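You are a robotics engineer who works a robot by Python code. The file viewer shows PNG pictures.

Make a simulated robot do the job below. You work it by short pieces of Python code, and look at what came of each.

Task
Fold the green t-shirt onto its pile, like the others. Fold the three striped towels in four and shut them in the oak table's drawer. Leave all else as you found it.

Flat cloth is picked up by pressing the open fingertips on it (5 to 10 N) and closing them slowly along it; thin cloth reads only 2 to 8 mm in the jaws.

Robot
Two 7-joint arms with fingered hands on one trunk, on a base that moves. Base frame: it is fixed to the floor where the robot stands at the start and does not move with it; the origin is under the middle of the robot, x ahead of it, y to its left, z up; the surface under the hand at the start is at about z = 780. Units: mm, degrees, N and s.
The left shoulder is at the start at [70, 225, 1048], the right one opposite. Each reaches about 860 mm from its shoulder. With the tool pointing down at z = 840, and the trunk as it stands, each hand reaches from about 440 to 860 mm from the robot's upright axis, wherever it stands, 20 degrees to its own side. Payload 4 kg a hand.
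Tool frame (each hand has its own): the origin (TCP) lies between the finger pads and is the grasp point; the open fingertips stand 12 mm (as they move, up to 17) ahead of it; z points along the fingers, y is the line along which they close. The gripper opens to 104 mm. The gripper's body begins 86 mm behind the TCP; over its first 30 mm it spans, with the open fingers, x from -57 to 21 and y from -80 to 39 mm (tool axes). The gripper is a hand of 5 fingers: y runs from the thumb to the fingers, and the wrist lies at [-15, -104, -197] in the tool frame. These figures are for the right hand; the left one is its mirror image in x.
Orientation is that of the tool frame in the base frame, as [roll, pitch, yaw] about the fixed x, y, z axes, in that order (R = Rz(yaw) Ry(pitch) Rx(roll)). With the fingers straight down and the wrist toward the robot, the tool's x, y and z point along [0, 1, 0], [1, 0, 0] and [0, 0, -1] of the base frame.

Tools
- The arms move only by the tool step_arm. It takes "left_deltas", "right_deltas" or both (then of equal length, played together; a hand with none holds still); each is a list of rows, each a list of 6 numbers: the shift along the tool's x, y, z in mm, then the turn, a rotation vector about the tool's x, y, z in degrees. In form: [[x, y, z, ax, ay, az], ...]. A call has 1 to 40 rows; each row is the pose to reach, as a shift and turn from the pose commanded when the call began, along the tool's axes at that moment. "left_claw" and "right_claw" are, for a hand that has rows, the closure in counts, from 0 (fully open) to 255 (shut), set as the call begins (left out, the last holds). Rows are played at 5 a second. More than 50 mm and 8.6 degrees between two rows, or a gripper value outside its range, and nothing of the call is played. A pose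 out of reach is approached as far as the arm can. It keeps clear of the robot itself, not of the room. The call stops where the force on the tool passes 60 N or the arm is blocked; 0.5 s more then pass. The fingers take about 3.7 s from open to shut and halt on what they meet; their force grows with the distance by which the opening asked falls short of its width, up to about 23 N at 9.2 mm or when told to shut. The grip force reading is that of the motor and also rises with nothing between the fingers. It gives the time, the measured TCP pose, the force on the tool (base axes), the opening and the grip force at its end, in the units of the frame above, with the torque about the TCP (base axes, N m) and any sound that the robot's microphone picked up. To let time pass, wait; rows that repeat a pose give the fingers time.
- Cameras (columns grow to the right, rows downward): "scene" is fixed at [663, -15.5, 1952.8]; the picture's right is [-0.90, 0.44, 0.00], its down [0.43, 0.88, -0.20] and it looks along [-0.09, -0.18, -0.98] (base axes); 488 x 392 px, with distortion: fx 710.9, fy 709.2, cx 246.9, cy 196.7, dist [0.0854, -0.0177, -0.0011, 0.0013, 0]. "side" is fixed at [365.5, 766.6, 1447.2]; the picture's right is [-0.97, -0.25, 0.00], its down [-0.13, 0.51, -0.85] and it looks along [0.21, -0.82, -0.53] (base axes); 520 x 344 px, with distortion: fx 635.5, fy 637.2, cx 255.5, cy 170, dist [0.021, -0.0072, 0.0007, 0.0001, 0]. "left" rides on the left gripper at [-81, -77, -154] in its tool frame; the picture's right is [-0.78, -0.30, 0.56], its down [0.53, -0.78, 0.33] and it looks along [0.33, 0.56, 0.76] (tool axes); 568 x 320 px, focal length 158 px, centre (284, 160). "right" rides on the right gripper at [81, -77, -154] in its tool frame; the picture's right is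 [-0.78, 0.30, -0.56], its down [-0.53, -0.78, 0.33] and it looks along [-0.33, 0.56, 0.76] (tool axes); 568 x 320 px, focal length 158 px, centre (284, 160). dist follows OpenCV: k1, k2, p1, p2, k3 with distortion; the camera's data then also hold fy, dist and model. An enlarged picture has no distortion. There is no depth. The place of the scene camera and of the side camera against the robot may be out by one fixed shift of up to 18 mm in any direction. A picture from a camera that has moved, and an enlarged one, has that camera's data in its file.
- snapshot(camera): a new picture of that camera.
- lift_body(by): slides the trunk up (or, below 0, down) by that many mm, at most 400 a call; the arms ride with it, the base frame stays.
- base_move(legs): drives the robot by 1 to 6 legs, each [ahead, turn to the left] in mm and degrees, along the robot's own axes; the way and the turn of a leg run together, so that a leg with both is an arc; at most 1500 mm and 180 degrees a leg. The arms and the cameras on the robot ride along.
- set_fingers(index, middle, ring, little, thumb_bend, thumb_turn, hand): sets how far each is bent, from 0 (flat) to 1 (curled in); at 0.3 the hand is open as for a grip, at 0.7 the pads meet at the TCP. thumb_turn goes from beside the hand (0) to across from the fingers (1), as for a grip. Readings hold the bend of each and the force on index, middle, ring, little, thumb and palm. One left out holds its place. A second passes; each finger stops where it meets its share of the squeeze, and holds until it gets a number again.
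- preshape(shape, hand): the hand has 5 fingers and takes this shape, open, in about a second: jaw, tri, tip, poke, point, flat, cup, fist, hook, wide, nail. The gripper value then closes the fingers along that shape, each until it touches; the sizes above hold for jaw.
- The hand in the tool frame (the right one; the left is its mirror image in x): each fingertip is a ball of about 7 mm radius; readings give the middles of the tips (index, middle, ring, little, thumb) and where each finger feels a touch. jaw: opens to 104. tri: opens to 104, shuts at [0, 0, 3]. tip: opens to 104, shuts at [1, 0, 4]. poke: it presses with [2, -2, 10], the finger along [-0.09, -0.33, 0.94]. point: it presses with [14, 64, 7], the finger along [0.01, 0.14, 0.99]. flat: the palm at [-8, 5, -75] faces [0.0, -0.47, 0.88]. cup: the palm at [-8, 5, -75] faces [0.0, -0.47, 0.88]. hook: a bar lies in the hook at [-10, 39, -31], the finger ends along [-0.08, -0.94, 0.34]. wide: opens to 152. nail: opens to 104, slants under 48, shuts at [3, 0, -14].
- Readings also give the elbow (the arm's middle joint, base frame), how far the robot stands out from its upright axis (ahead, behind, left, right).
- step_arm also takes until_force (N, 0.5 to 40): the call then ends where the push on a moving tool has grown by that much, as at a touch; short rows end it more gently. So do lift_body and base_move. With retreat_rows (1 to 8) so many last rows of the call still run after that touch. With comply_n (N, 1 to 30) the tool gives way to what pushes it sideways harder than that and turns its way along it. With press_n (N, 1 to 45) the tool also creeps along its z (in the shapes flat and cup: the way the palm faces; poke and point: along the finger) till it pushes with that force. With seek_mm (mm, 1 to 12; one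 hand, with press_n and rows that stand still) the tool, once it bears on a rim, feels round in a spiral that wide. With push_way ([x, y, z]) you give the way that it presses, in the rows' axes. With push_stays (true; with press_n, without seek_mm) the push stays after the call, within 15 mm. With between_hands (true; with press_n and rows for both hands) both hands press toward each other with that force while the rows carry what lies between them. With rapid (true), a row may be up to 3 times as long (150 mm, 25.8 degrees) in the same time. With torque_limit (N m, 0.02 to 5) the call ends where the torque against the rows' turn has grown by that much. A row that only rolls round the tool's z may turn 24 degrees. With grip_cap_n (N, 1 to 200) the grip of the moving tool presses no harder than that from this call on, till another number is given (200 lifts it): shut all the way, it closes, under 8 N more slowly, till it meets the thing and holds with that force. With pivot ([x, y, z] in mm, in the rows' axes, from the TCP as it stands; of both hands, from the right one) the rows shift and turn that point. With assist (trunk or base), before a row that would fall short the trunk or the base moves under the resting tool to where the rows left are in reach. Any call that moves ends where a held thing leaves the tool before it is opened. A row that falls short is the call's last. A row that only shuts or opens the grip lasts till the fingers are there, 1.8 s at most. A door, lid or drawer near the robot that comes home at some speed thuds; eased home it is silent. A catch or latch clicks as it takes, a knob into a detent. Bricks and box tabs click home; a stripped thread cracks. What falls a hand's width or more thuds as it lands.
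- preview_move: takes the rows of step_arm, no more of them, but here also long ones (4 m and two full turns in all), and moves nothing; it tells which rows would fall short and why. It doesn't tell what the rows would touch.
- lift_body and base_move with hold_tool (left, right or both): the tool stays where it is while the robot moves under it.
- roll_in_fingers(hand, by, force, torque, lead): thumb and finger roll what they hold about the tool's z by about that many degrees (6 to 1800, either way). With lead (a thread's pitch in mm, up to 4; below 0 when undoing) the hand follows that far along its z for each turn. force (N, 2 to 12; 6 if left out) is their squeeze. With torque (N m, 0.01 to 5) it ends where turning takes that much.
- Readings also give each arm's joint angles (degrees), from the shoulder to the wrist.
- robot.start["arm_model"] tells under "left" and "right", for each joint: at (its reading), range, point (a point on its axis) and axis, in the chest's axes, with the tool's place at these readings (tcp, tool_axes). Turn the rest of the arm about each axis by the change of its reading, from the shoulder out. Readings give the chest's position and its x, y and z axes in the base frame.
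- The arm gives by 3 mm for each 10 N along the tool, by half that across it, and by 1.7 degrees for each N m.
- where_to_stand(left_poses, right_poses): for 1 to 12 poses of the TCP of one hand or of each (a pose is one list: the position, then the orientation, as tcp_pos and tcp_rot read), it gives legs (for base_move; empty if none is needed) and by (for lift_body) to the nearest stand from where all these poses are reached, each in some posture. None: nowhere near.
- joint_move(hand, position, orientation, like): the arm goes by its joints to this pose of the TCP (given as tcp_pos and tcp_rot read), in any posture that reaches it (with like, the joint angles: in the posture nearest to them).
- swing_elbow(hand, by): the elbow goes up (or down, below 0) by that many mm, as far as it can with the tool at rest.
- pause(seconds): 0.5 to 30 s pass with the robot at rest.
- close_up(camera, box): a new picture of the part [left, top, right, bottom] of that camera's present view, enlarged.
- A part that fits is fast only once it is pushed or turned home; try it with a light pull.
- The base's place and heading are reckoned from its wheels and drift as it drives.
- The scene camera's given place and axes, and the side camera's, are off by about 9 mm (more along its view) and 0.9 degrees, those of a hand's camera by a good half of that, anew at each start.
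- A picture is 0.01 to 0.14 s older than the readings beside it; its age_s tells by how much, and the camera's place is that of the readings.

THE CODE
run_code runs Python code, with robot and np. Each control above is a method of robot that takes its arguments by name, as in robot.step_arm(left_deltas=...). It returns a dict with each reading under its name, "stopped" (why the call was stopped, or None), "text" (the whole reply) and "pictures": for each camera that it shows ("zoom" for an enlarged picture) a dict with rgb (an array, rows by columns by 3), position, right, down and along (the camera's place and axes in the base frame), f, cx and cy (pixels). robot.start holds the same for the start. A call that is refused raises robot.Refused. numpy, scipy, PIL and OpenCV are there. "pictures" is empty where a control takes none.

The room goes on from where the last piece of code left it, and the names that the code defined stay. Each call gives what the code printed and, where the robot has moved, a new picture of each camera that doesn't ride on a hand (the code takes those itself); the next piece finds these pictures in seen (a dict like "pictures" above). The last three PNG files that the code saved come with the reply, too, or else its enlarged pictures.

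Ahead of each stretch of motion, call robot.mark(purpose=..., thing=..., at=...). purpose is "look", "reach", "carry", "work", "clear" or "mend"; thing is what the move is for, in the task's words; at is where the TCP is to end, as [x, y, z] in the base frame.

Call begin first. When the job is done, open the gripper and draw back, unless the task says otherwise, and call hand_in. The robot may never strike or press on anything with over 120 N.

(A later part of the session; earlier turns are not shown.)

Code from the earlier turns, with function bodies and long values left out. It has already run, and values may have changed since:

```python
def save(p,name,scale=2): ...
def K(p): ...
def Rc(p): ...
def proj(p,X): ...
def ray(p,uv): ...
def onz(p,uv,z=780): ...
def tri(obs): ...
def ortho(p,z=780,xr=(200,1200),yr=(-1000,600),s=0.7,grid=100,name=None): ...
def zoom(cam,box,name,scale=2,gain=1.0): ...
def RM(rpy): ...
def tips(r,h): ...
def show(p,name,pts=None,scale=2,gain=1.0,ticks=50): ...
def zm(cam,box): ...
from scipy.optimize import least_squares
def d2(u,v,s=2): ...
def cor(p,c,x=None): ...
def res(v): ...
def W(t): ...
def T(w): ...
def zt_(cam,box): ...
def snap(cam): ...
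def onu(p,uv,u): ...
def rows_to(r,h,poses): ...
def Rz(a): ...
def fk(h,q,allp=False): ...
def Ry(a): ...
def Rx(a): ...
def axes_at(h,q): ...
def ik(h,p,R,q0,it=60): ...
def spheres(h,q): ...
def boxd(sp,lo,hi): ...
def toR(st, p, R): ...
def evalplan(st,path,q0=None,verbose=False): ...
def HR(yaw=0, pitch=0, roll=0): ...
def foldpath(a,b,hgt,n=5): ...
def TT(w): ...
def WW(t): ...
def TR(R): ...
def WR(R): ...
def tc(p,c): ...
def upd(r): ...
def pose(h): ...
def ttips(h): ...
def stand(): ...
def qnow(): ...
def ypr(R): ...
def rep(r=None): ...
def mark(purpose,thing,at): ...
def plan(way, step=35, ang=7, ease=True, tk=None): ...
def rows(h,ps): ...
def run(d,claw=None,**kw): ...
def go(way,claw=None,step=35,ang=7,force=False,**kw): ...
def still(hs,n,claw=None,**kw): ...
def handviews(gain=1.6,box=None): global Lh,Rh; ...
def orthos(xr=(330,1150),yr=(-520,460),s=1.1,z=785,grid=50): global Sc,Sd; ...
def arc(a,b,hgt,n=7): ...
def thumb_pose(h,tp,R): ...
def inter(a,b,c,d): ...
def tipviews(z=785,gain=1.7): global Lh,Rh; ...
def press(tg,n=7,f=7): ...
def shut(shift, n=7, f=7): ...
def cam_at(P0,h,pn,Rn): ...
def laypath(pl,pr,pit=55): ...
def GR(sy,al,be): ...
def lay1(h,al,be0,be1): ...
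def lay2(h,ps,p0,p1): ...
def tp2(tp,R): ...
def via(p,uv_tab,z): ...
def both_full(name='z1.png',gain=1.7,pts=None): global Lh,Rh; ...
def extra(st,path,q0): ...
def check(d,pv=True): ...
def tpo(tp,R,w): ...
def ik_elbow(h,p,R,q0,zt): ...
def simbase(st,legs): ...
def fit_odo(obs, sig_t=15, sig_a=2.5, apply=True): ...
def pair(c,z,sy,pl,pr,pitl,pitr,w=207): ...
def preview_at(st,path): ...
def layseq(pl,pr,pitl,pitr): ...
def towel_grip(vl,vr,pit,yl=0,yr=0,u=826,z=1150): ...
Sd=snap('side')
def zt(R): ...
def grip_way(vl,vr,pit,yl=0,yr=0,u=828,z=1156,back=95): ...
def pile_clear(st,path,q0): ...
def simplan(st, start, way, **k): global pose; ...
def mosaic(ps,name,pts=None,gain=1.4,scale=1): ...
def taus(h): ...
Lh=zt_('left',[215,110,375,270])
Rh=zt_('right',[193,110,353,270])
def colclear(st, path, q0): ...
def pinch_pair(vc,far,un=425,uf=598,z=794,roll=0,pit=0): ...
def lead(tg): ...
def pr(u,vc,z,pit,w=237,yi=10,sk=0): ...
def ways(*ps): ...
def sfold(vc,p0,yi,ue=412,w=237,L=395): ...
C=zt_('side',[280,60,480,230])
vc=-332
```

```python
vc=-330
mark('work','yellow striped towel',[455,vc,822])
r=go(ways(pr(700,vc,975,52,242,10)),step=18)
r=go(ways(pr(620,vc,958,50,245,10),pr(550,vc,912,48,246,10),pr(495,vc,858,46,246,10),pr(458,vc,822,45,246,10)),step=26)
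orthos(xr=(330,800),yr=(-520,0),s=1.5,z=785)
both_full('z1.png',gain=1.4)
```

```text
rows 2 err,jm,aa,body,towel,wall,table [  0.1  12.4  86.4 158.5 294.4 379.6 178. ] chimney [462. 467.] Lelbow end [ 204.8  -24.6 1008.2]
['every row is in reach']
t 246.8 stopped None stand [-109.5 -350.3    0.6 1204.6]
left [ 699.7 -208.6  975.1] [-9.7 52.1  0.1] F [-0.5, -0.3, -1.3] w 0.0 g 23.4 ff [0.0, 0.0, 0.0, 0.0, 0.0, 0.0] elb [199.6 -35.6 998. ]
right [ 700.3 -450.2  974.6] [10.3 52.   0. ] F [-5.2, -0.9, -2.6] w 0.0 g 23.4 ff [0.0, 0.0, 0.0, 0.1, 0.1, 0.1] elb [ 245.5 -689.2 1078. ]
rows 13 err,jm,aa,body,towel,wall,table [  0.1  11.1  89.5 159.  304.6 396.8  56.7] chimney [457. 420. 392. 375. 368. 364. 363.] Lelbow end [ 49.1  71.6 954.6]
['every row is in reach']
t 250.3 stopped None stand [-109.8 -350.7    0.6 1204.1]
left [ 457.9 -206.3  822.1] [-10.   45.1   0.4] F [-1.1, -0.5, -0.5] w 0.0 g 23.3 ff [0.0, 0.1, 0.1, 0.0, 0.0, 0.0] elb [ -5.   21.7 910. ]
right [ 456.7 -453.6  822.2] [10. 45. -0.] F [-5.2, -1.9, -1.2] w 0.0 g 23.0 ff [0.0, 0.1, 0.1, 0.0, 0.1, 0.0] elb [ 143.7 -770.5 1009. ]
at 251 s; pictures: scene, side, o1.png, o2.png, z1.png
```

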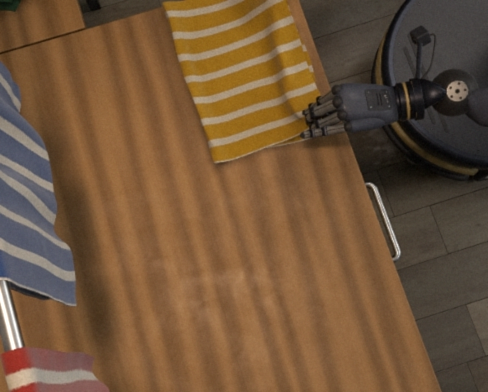

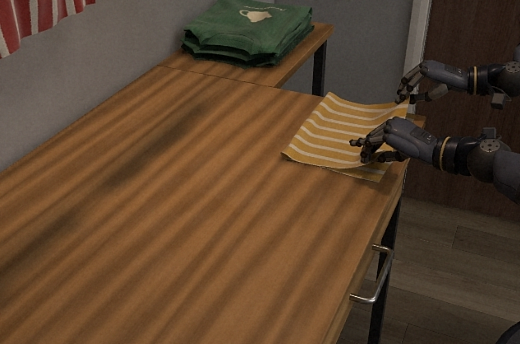

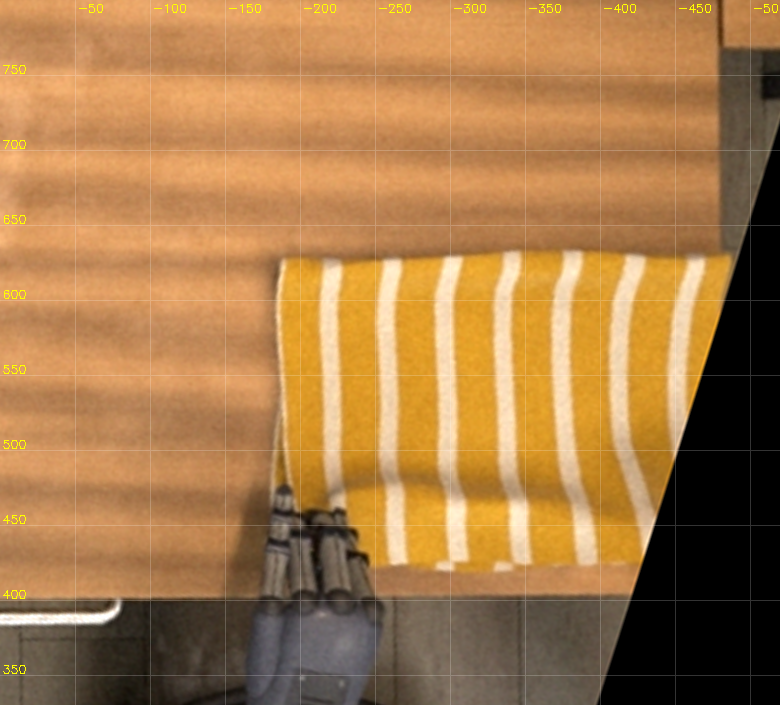

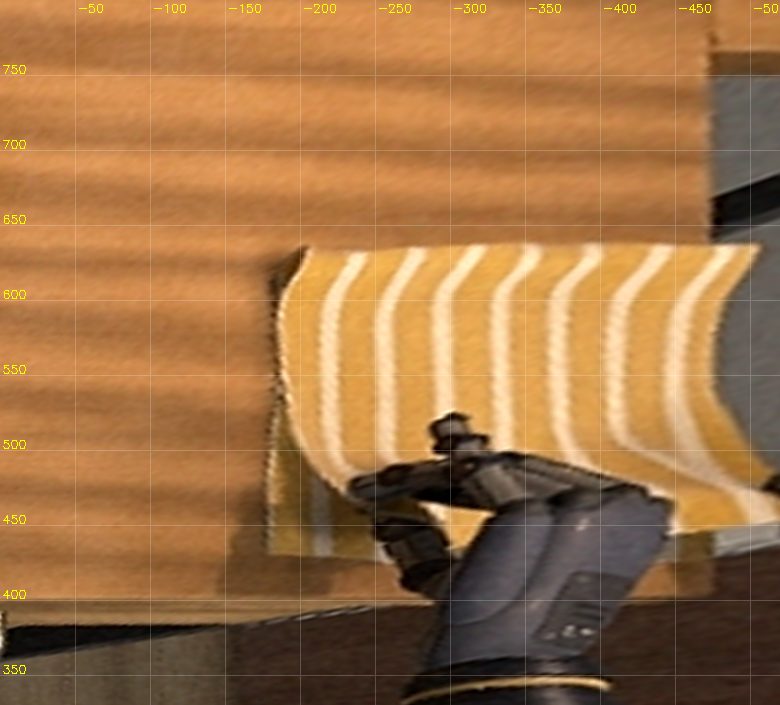

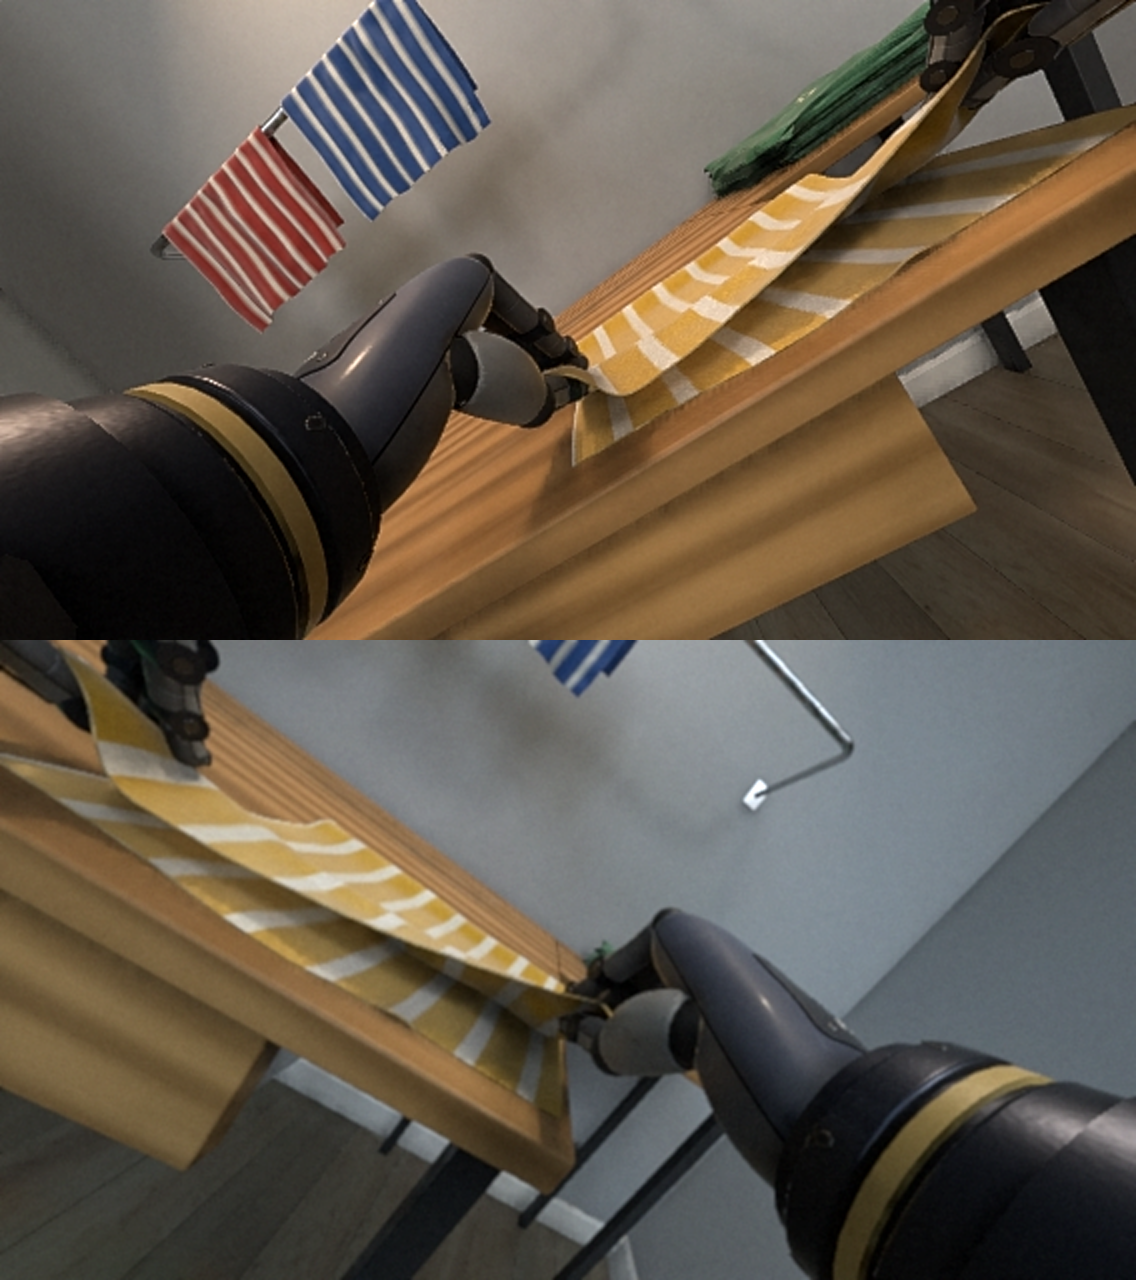

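```python
Lb,Rb=Lh,Rh
mark('work','yellow striped towel',[451,vc,807])
r=go(ways(pr(451,vc+2,807,47,247,10)),step=14)
def release(h_list=('left','right'),claw=185,sh=12,n=5):
    a={}
    for h in h_list: a[h+'_deltas']=[[0,sh*(i+1)/n,0,0,0,0] for i in range(n)]; a[h+'_claw']=claw
    r=upd(robot.step_arm(**a)); rep(r); return r
mark('clear','yellow striped towel',[385,vc,825])
r=release()
print(ttips('left')[4],ttips('right')[4])
r=go(ways(pr(420,vc+2,815,47,249,10),pr(385,vc+2,826,49,255,10)),step=20)
orthos(xr=(330,800),yr=(-520,0),s=1.5,z=785)
both_full('z1.png',gain=1.4)
```

```text
rows 2 err,jm,aa,body,towel,wall,table [  0.   38.2  92.5 159.9 564.2 457.   43.3] chimney [421. 430.] Lelbow end [-24.    5.1 900.7]
['every row is in reach']
t 251.5 stopped None stand [-109.3 -350.7    0.6 1204.1]
left [ 451.1 -204.   807.1] [-10.1  46.8  -0.2] F [0.6, -0.7, 0.0] w 0.0 g 22.7 ff [0.0, 0.1, 0.0, 0.0, 0.0, 0.0] elb [-25.3   4.  900. ]
right [ 451.5 -451.4  806.9] [10.  47.  -0.1] F [-4.9, -3.9, -2.5] w 0.0 g 23.0 ff [0.0, 0.0, 0.1, 0.0, 0.1, 0.0] elb [ 137.6 -764.5  998. ]
t 252.9 stopped None stand [-109.4 -350.6    0.6 1204.1]
left [ 459.4 -206.   815.6] [-10.1  46.7  -0.2] F [-0.9, -1.0, -1.2] w 27.8 g 0.0 ff [0.0, 0.0, 0.0, 0.0, 0.0, 0.0] elb [-14.   9. 903.]
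right [ 460.1 -449.9  815.4] [10.  46.9 -0.1] F [-7.6, -1.0, -2.6] w 29.6 g 0.2 ff [0.0, 0.1, 0.0, 0.1, 0.0, 0.0] elb [ 141.6 -763.8 1001. ]
[ 446.1 -203.8  797.8] [ 447.1 -451.5  797.4]
rows 5 err,jm,aa,body,towel,wall,table [  0.   32.3  91.5 163.5 570.  437.8  52.5] chimney [423. 419. 417. 415. 412.] Lelbow end [-83.5  23.  911.4]
['every row is in reach']
t 254.4 stopped None stand [-109.7 -350.7    0.6 1204. ]
left [ 384.7 -200.8  826.3] [-10.2  49.2  -0. ] F [-1.8, 0.4, -0.6] w 27.8 g 0.0 ff [0.0, 0.0, 0.0, 0.1, 0.0, 0.0] elb [-93.8   7.5 906. ]
right [ 384.4 -456.1  826.2] [ 9.9 48.7 -0.1] F [-4.7, -1.5, -2.7] w 29.6 g 0.1 ff [0.0, 0.1, 0.0, 0.0, 0.0, 0.0] elb [ 110.1 -787.5  998. ]
at 254 s; pictures: scene, side, o1.png, o2.png, z1.png
```

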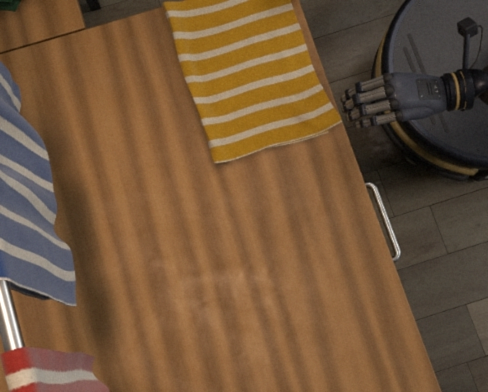

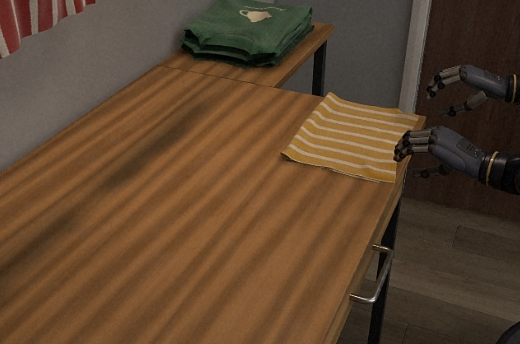

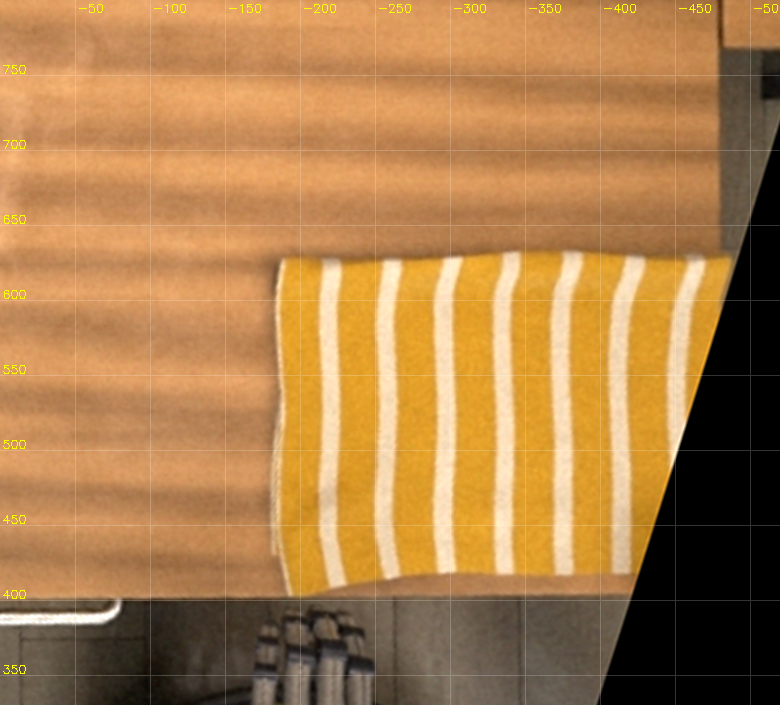

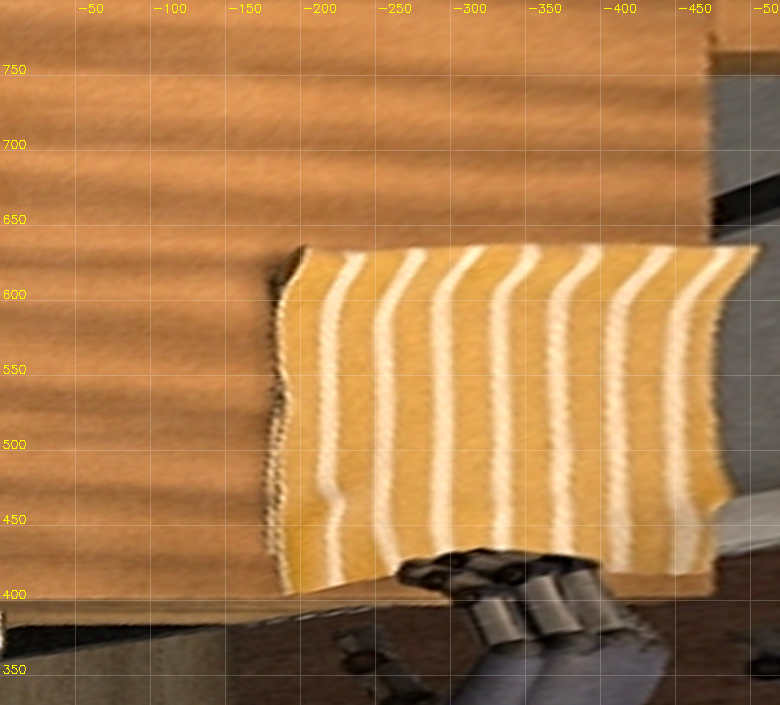

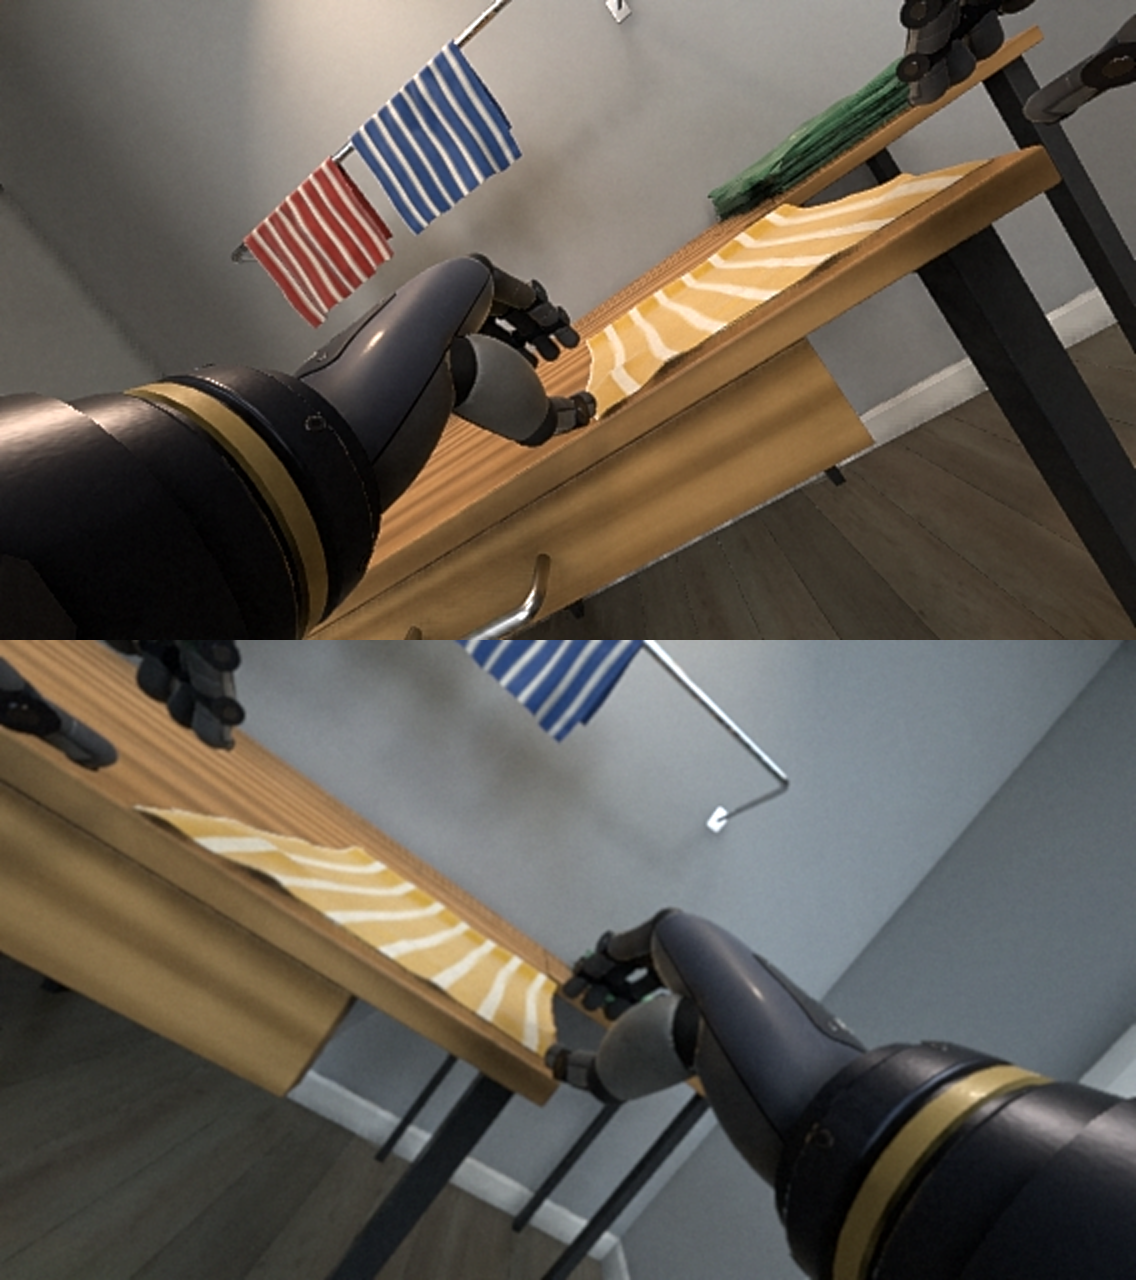

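```python
Zl=zt_('left',[110,10,280,180]); Zr=zt_('right',[220,0,340,70]); Zs=zt_('scene',[0,40,140,392]); Zd=zt_('side',[0,0,140,90])
mosaic([Zl,Zr],'a.png',scale=1); show(Zs,'b.png',gain=1.4); show(Zd,'c.png',scale=1,gain=1.6)
print('drawer end',onu(Lh,d2(808,340),408),onu(Lh,d2(873,442),408),onu(Rh,d2(285,1095-640),408))
print('tFR',onz(Lh,d2(1044,146),781))
```

```text
tile 568 320
drawer end [ 408.  -330.5  754.5] [ 408.  -329.3  673.3] [ 408.  -338.6  673.2]
tFR [ 403.3 -476.5  781. ]
at 254 s; pictures: a.png, b.png, c.png
```

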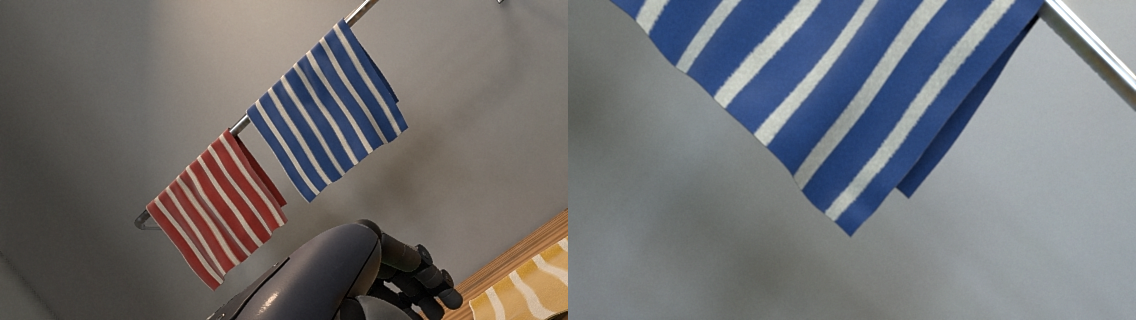

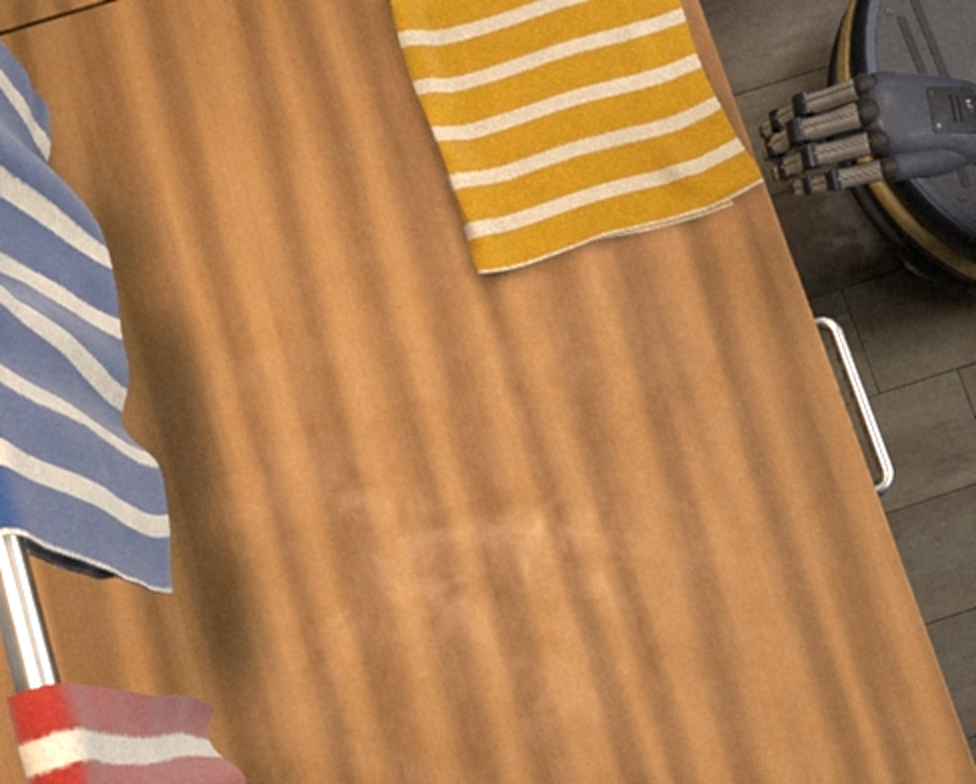

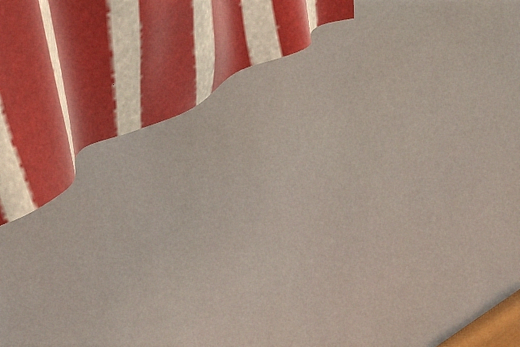

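```python
bl=tri([(Zl,(310,202)),(Zs,d2(172,592))]); br=tri([(Zl,(408,127)),(Zr,(283,236))]); rr_=tri([(Zl,(287,221)),(Zs,d2(212,708)),(Zd,(354,18))])
print(bl,br,rr_); print('br z',onz(Zl,(408,127),bl[0][2]),onz(Zr,(283,236),bl[0][2])); print('red left',onz(Zl,(216,291),rr_[0][2]),onu(Zl,(216,291),825))
print('blue back',tri([(Zl,(399,101)),(Zr,(341,198))]))
def sim_seq(st,start,q0,way,**k):
    d=simplan(st,start,way,**k); e=evalplan(st,d,q0); ch=colclear(st,d,q0); m,q=pile_clear(st,d,q0)
    return np.round(e),ch,q,{h:d[h][-1] for h in d},d
def ride(ps,s0,s1):
    o={}
    for h,(p,R) in ps.items():
        a,b=toR(s0,p,R); o[h]=(Rz(s1[2])@a+[s1[0],s1[1],s1[3]],Rz(s1[2])@b)
    return o
s0=stand(); cur={h:pose(h) for h in('left','right')}
for su,cz in((200,1204),(230,1204),(230,1240)):
    sB=(su,-110,0,cz); s0b=(*s0[:3],cz)
    pre=ride(pr(735,-125,1108,124,245,9),sB,s0b)
    st0=ride(cur,s0,s0b)
    e,ch,q,end,d=sim_seq(s0b,st0,qnow(),ways(pr(400,-335,960,80,250,10),pre)); print('raise',e,ch)
    e,ch,q,end,d=sim_seq(sB,ride(end,s0b,sB),q,ways(pr(828,-125,1164,124,245,9),pr(770,-125,1220,118,245,10),pr(720,-125,1270,108,245,10))); print(su,cz,'grip',e,ch,q)
```

```text
(array([ 831.7,    4.6, 1134.3]), [5.141308893927133, 5.141308893927208]) (array([ 824. , -260.5, 1121.6]), [1.7403731160607339, 1.7403731160606852]) (array([ 826.7,   67.2, 1135.8]), [2.975319880872373, 3.0517990391421086, 2.672414794510639])
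br z [ 859.9 -261.2 1134.3] [ 850.5 -254.3 1134.3]
red left [ 875.6  351.5 1135.8] [ 825.   306.3 1115.6]
blue back (array([ 843. , -276.2, 1180.2]), [2.3220010765163472, 2.3220010765165546])
raise [  0.  23.  59. 139. 459. 433.  99.] 414.0
200 1204 grip [  0.  16.  59. 101. 106. 272.  59.] 344.0 {'left': array([ 14.6,   4.1, -18.2, 126.7,  64.3,  11.9, -64.5]), 'right': array([ 51.7,  49.6, -66.2, 127.9, -79.8, -66.5, 109.1])}
raise [  0.  22.  59. 144. 486. 434.  99.] 413.0
230 1204 grip [  0.  10.  59.  99. 106. 272.  50.] 352.0 {'left': array([  9.8,   2.2, -18. , 132.3,  65.4,   9.2, -68.2]), 'right': array([ 49. ,  51.2, -65.9, 133.6, -80.2, -67.8, 105.4])}
raise [  0.  19.  59. 141. 486. 438. 116.] 413.0
230 1240 grip [  0.  13.  59. 113. 106. 272.  85.] 337.0 {'left': array([  7.9,  11.5, -23.3, 129.6,  58.7,  21.2, -58.9]), 'right': array([ 44.7,  51. , -68. , 130.8, -87.4, -69.7, 109.5])}
at 254 s; pictures: none, as the robot has not moved
```

```python
def scurve(tgt,a=80):
    s0=stand()
    def end(x):
        u,v,h=s0[:3]
        for d_,t in([a*np.sign(x[1]),x[0]],[x[1],0],[a*np.sign(x[1]),tgt[2]-s0[2]-x[0]]):
            for k in range(20):
                h+=t/40; u+=d_/20*np.cos(np.radians(h)); v+=d_/20*np.sin(np.radians(h)); h+=t/40
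        return np.array([u-tgt[0],v-tgt[1]])
    D=np.array(tgt[:2])-s0[:2]; sg=1 if D[0]>0 else -1
    x=least_squares(end,[np.degrees(np.arctan(D[1]/D[0]))-s0[2],sg*max(20,np.linalg.norm(D)-2*a)]).x
    return [[float(a*np.sign(x[1])),float(x[0])],[float(x[1]),0.],[float(a*np.sign(x[1])),float(tgt[2]-s0[2]-x[0])]]
s0=stand(); sB=(205,-118,0,s0[3])
pre=ride(pr(735,-128,1103,124,225,9),sB,s0)
legs=scurve(sB); print(legs); simbase(s0,legs)
mark('reach','blue striped towel',[828,-128,1155])
r=go(ways(pr(385,-335,930,72,250,10),pre),claw=55,step=42,ang=7.8)
r=upd(robot.base_move(legs=legs)); rep(r)
both_full('z1.png',gain=1.4,pts=[(828,5,1130),(826,-262,1127),(827,67,1136)])
```

```text
[[80.0, 44.65111325627879], [242.69341013138256, 0.0], [80.0, -45.23757670164743]]
end [ 205. -118.   -0.] leg clearance 142.33966580963295
rows 11 err,jm,aa,body,towel,wall,table [  0.   22.3  39.5 137.2 465.8 429.7  96.7] chimney [445. 450. 432. 420. 415. 416. 422. 430. 441. 452. 463.] Lelbow end [ 67.9 -27.5 907.9]
['every row is in reach']
t 257.1 stopped None stand [-109.3 -350.7    0.6 1203.9]
left [ 420.  -242.1 1103.2] [ -8.3 123.9  -0. ] F [0.2, -1.2, -0.5] w 83.2 g 0.0 ff [0.0, 0.0, 0.1, 0.0, 0.0, 0.0] elb [ 69.9 -24.3 910. ]
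right [ 420.8 -468.1 1103. ] [  9.6 124.4   0. ] F [-6.0, -2.4, -3.8] w 81.6 g 0.1 ff [0.0, 0.1, 0.1, 0.1, 0.1, 0.0] elb [ 171.6 -749.6 1017. ]
t 263.1 stopped None stand [ 196.4 -120.4   -1.2 1203.9]
left [ 728.8  -27.6 1102.6] [-10.1 123.9   0. ] F [-0.7, -0.5, 0.6] w 83.2 g 0.1 ff [0.0, 0.0, 0.0, 0.1, 0.0, 0.0] elb [385.5 200.1 910. ]
right [ 722.7 -254.3 1103.5] [  7.8 124.2   0. ] F [-7.9, 0.4, -4.6] w 81.6 g 0.1 ff [0.0, 0.0, 0.0, 0.0, 0.0, 0.1] elb [ 465.6 -528.8 1017. ]
at 263 s; pictures: scene, side, z1.png
```

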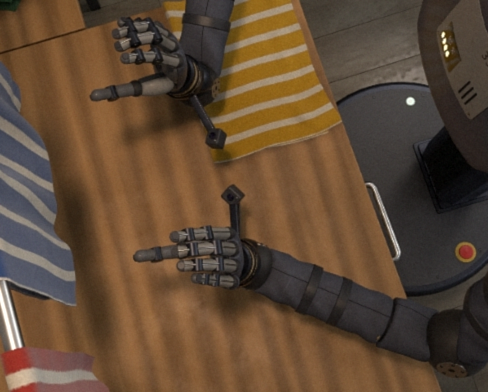

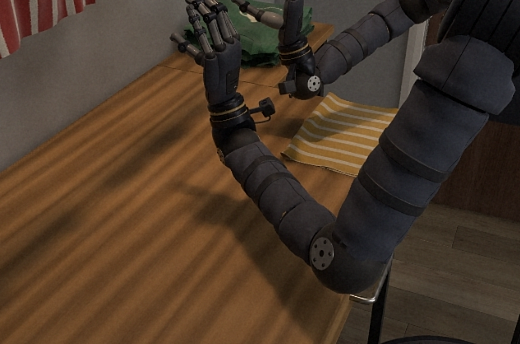

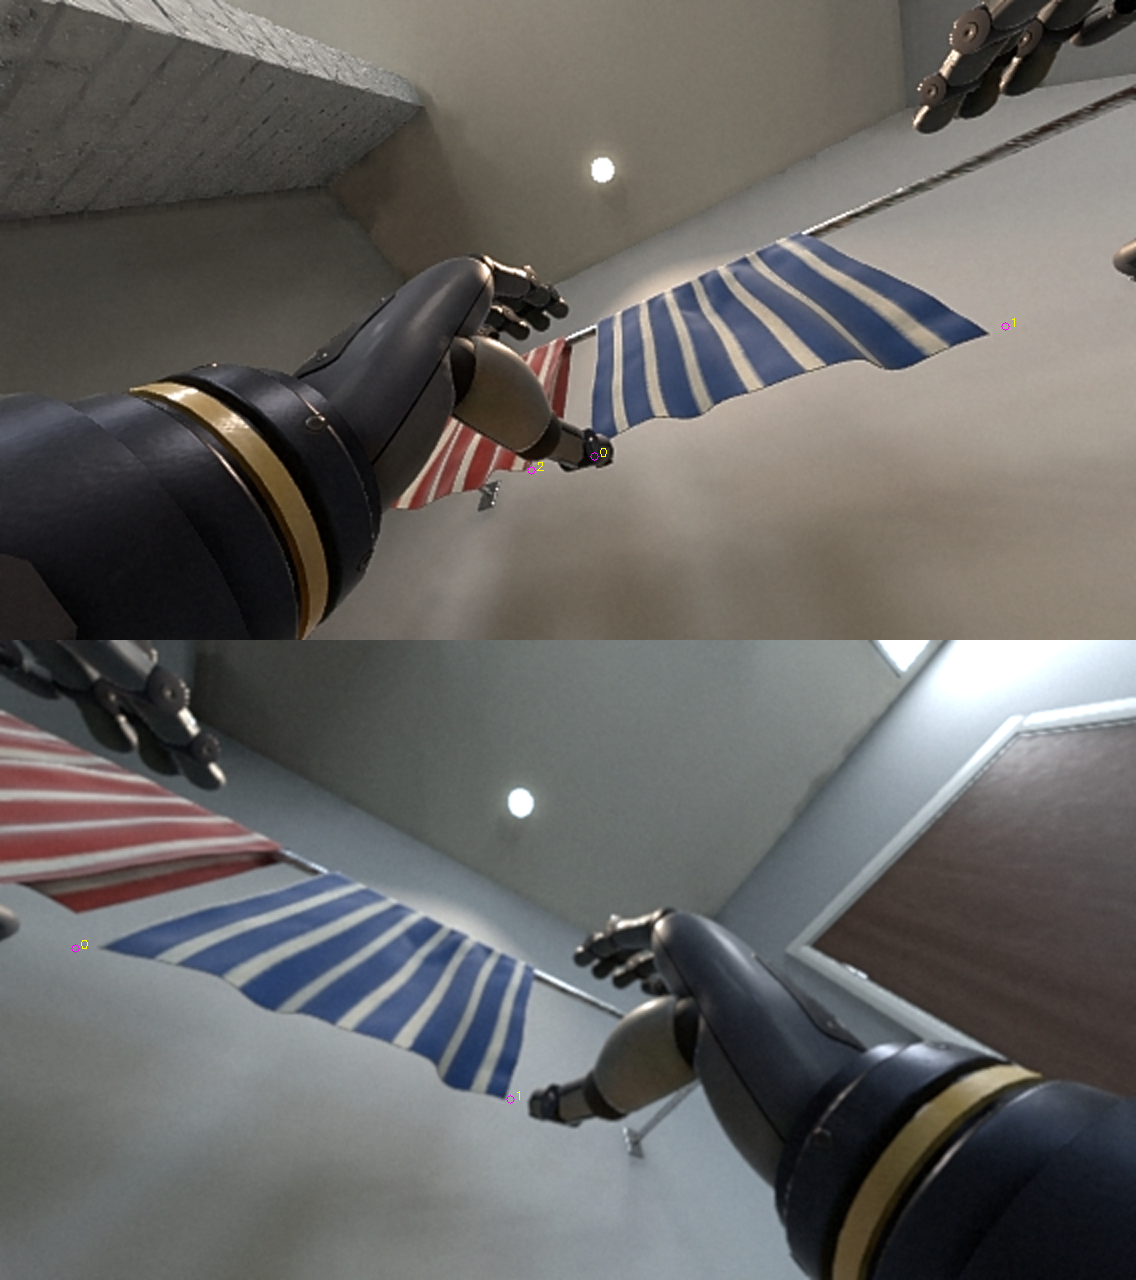

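```python
L1=zt_('left',[260,170,380,250]); L2=zt_('left',[410,130,530,210]); R1=zt_('right',[30,120,150,200]); R2=zt_('right',[180,170,300,250])
mosaic([L1,L2,R1,R2],'a.png')
A=zt_('scene',[0,60,260,320]); show(A,'b.png',np.vstack([ttips('left')[[0,4]],ttips('right')[[0,4]]]),gain=1.5)
```

```text
tile 568 320
at 263 s; pictures: a.png, b.png
```

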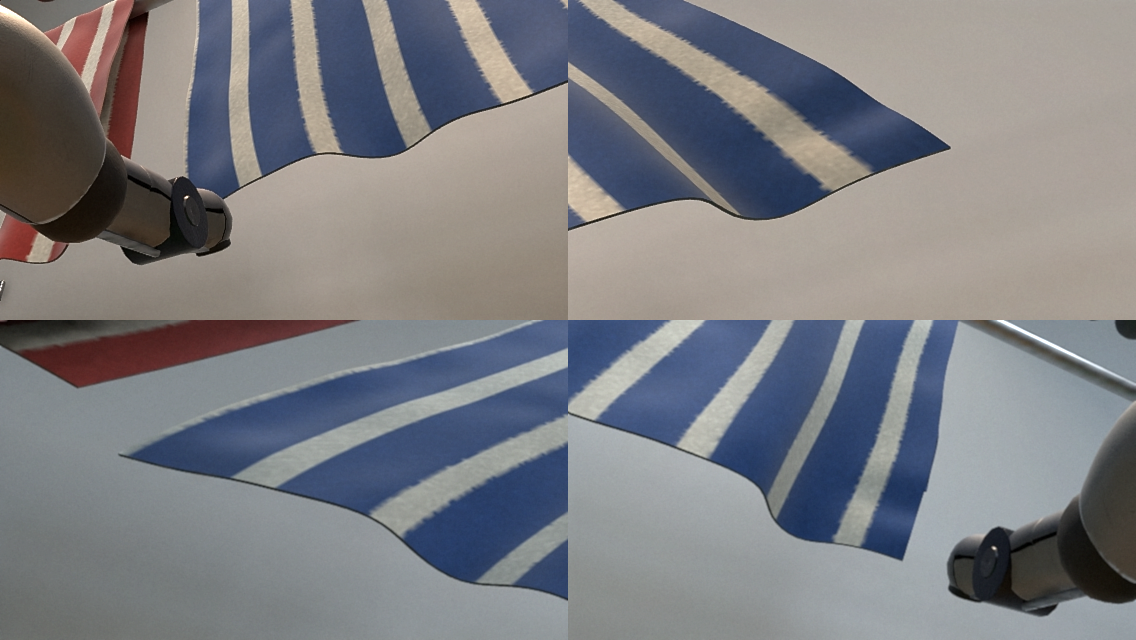

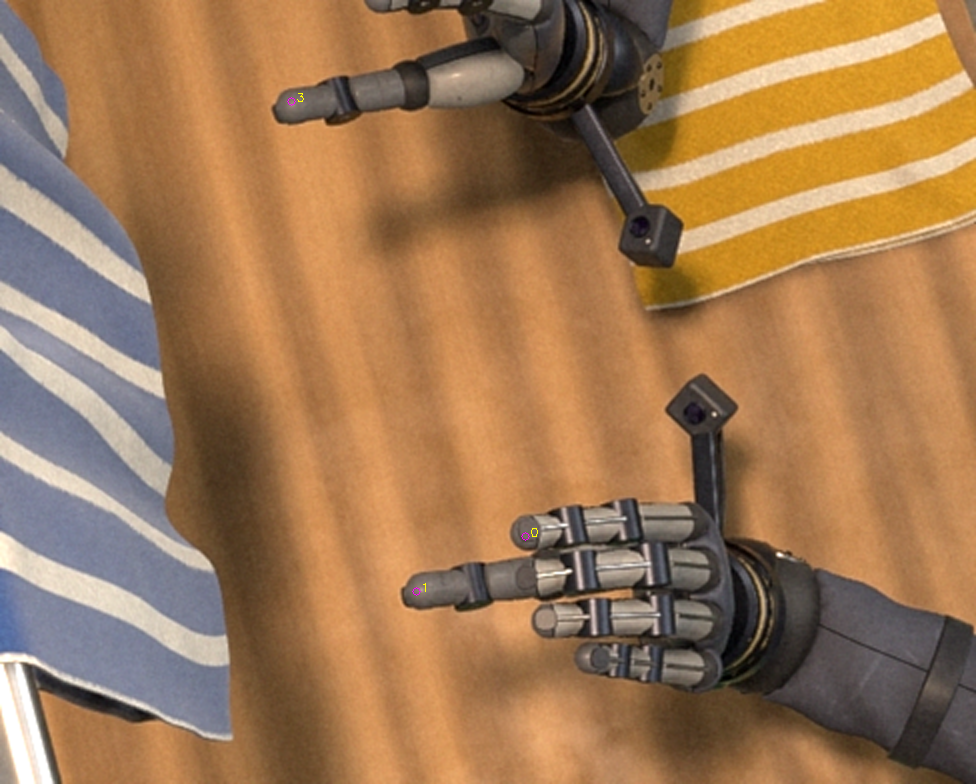

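```python
print('Lc',tri([(R1,(118,135)),(A,d2(231,740))]))
print('Ls',tri([(L1,(249,183)),(R1,(255,165)),(A,d2(226,650))]),tri([(L1,(249,183)),(R1,(255,165))]))
print('Rc',tri([(L2,(382,148)),(R2,(335,240))]))
print('Rs',tri([(L2,(282,182)),(R2,(282,224))]))
print('Rs2',tri([(L2,(162,210)),(R2,(206,192)),(A,d2(66,140))]),tri([(L2,(162,210)),(R2,(206,192))]))
```

```text
Lc (array([ 831.2,    7.5, 1139.2]), [3.109309914440487, 3.1093099144404954])
Ls (array([ 824.1,  -24.6, 1139.9]), [1.027926803437235, 3.69541659869103, 2.8716752782406045]) (array([ 834.4,  -20.5, 1149.5]), [1.2386541340011739, 1.2386541340011468])
Rc (array([ 840.7, -264.5, 1137.4]), [0.46559736434052773, 0.4655973643405431])
Rs (array([ 848.6, -243.1, 1143.6]), [0.561608057151744, 0.5616080571516051])
Rs2 (array([ 837.9, -214.7, 1143.1]), [8.39970710343629, 8.14508359661755, 16.253718492903175]) (array([ 844.9, -208.7, 1143.8]), [0.9320516653616289, 0.9320516653614548])
at 263 s; pictures: none, as the robot has not moved
```

```python
Rl,Rr=HR(-9,124),HR(9,124)
way={'left':[([798,-18,1132],Rl),([835,-17,1166],Rl)],'right':[([810,-243,1129],Rr),([849,-242,1163],Rr)]}
r=go(way,claw=75,step=25)
Lh=zt_('left',[215,110,375,270]);Rh=zt_('right',[193,110,353,270])
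show(Lh,'h1.png',[pose('left')[0]],gain=1.4); show(Rh,'h2.png',[pose('right')[0]],gain=1.4)
```

```text
rows 7 err,jm,aa,body,towel,wall,table [  0.   19.5  40.1 132.2 127.7 250.5  71.9] chimney [347. 353. 358. 360. 363. 365. 367.] Lelbow end [467.7 173.6 948. ]
['every row is in reach']
t 264.9 stopped None stand [ 196.7 -120.8   -1.1 1203.9]
left [ 835.6  -17.1 1166.4] [ -9.2 124.    0.1] F [-0.6, 0.4, 0.0] w 75.6 g 0.0 ff [0.0, 0.0, 0.0, 0.0, 0.0, 0.0] elb [467.4 172.5 947. ]
right [ 849.3 -242.4 1163.1] [  9.  124.3   0. ] F [-8.6, -0.4, -5.1] w 71.6 g 0.1 ff [0.1, 0.0, 0.0, 0.1, 0.1, 0.0] elb [ 523.9 -472.2 1046. ]
at 265 s; pictures: scene, side, h1.png, h2.png
```

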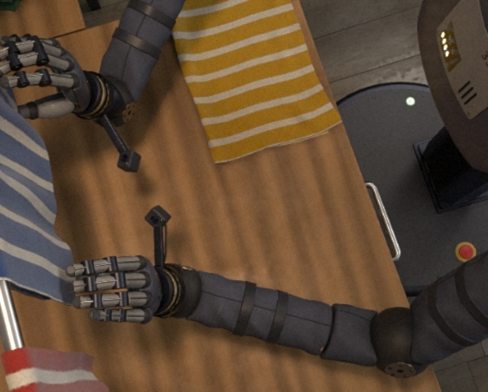

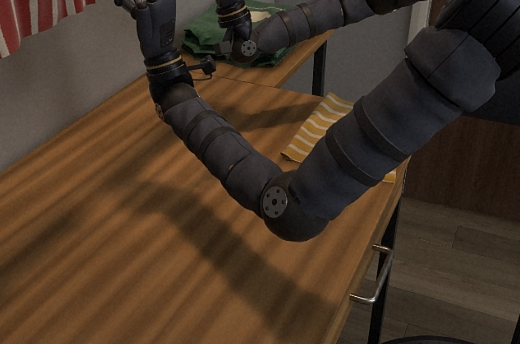

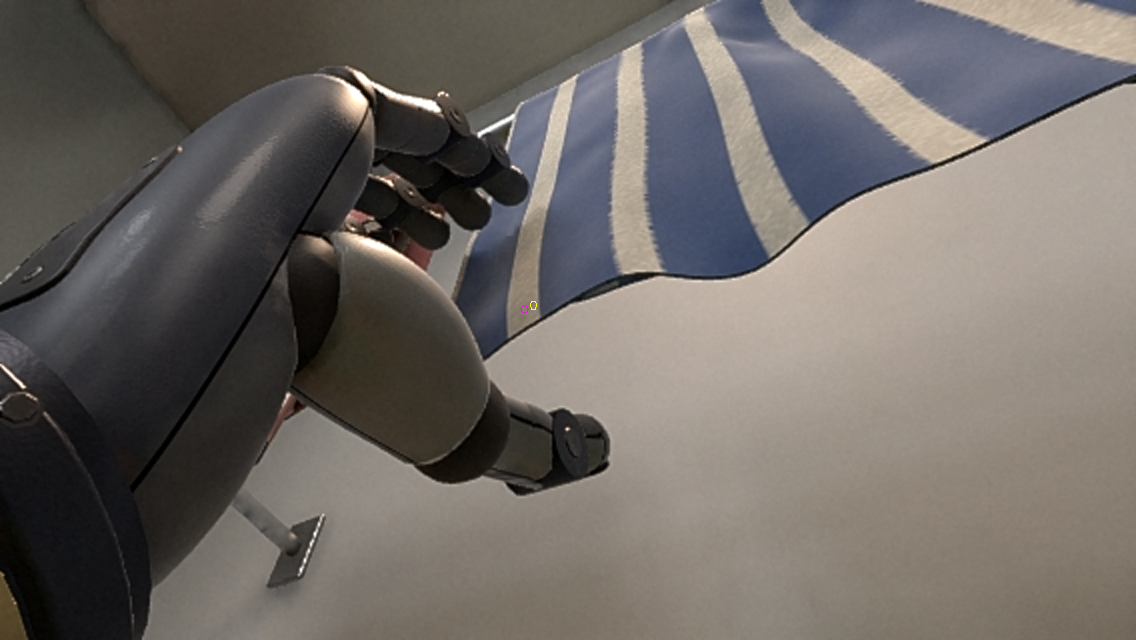

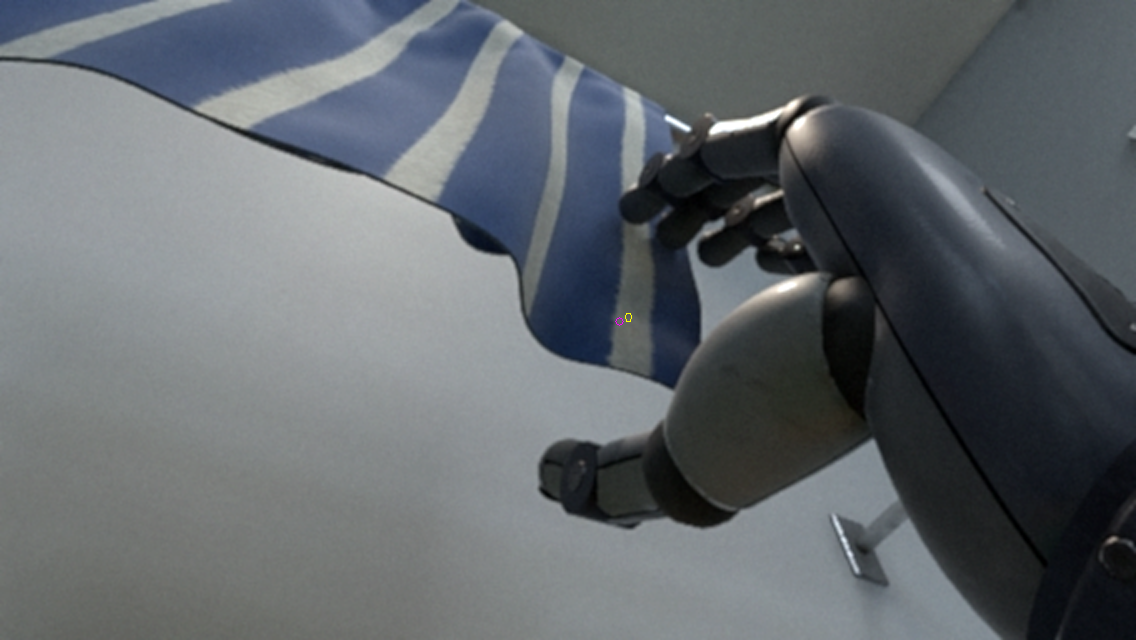

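```python
a=tri([(L1,(249,183)),(R1,(255,165)),(Lh,d2(524,329))]); b=tri([(L2,(282,182)),(R2,(282,224)),(Rh,d2(630,371))])
print(a,b)
for h,x in(('left',a[0]),('right',b[0])):
    p,R=pose(h); print(h,'edge in tool',R.T@(x-p),x-p)
```

```text
(array([ 830. ,  -22.6, 1146. ]), [0.917207664628928, 2.05085121971015, 1.2043247943258568]) (array([ 850.1, -244.2, 1144.4]), [0.9314155371840279, 0.6620985610814983, 1.0258244051762353])
left edge in tool [ -6.3 -14.3 -15.3] [ -5.6  -5.4 -20.4]
right edge in tool [ -1.8 -15.7 -10.1] [  0.8  -1.7 -18.7]
at 265 s; pictures: none, as the robot has not moved
```

```python
n=13
a={'left_deltas':[[0,0,-1*min(1,(i+1)/3),0,0,0] for i in range(n)],'right_deltas':[[0,0,3*min(1,(i+1)/3),0,0,0] for i in range(n)],'left_claw':255,'right_claw':255}
r=upd(robot.step_arm(**a)); rep(r)
assert r['left_width']<6 and r['right_width']<6
mark('carry','blue striped towel',[390,-120,1270])
way={'left':[([775,-14,1215],HR(-9,120)),([700,-10,1272],HR(-11,106))],'right':[([782,-243,1213],HR(9,120)),([700,-243,1272],HR(11,106))]}
r=go(way,step=32)
both_full('z1.png',gain=1.4)
```

```text
t 271.0 stopped None stand [ 196.6 -120.8   -1.1 1203.9]
left [ 834.4  -17.5 1165.6] [ -9.2 123.9   0.1] F [-0.2, -0.3, -0.1] w 0.0 g 22.6 ff [0.0, 0.0, 0.0, 0.0, 0.0, 0.1] elb [466.3 172.3 946. ]
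right [ 851.5 -242.2 1164.5] [  8.8 124.3   0.1] F [-10.1, 0.1, -4.9] w 0.0 g 22.9 ff [0.0, 0.0, 0.0, 0.1, 0.1, 0.0] elb [ 524.7 -471.  1047. ]
rows 7 err,jm,aa,body,towel,wall,table [  0.1  11.6  42.3  88.2 103.9 266.4  61.2] chimney [364. 361. 358. 354. 353. 361. 375.] Lelbow end [346.1  80.1 882.8]
['every row is in reach']
t 273.0 stopped None stand [ 197.6 -119.9   -1.1 1203.5]
left [ 700.    -9.  1271.2] [-11.  106.3  -0.4] F [-0.3, -0.5, -0.3] w 0.0 g 23.6 ff [0.0, 0.1, 0.1, 0.0, 0.1, 0.1] elb [349.3  97.5 883. ]
right [ 701.5 -241.8 1272.3] [ 11.2 105.9   0.1] F [-7.5, -0.5, -3.0] w 0.0 g 23.2 ff [0.0, 0.1, 0.1, 0.1, 0.1, 0.0] elb [ 461.2 -586.4 1093.1]
at 274 s; pictures: scene, side, z1.png
```

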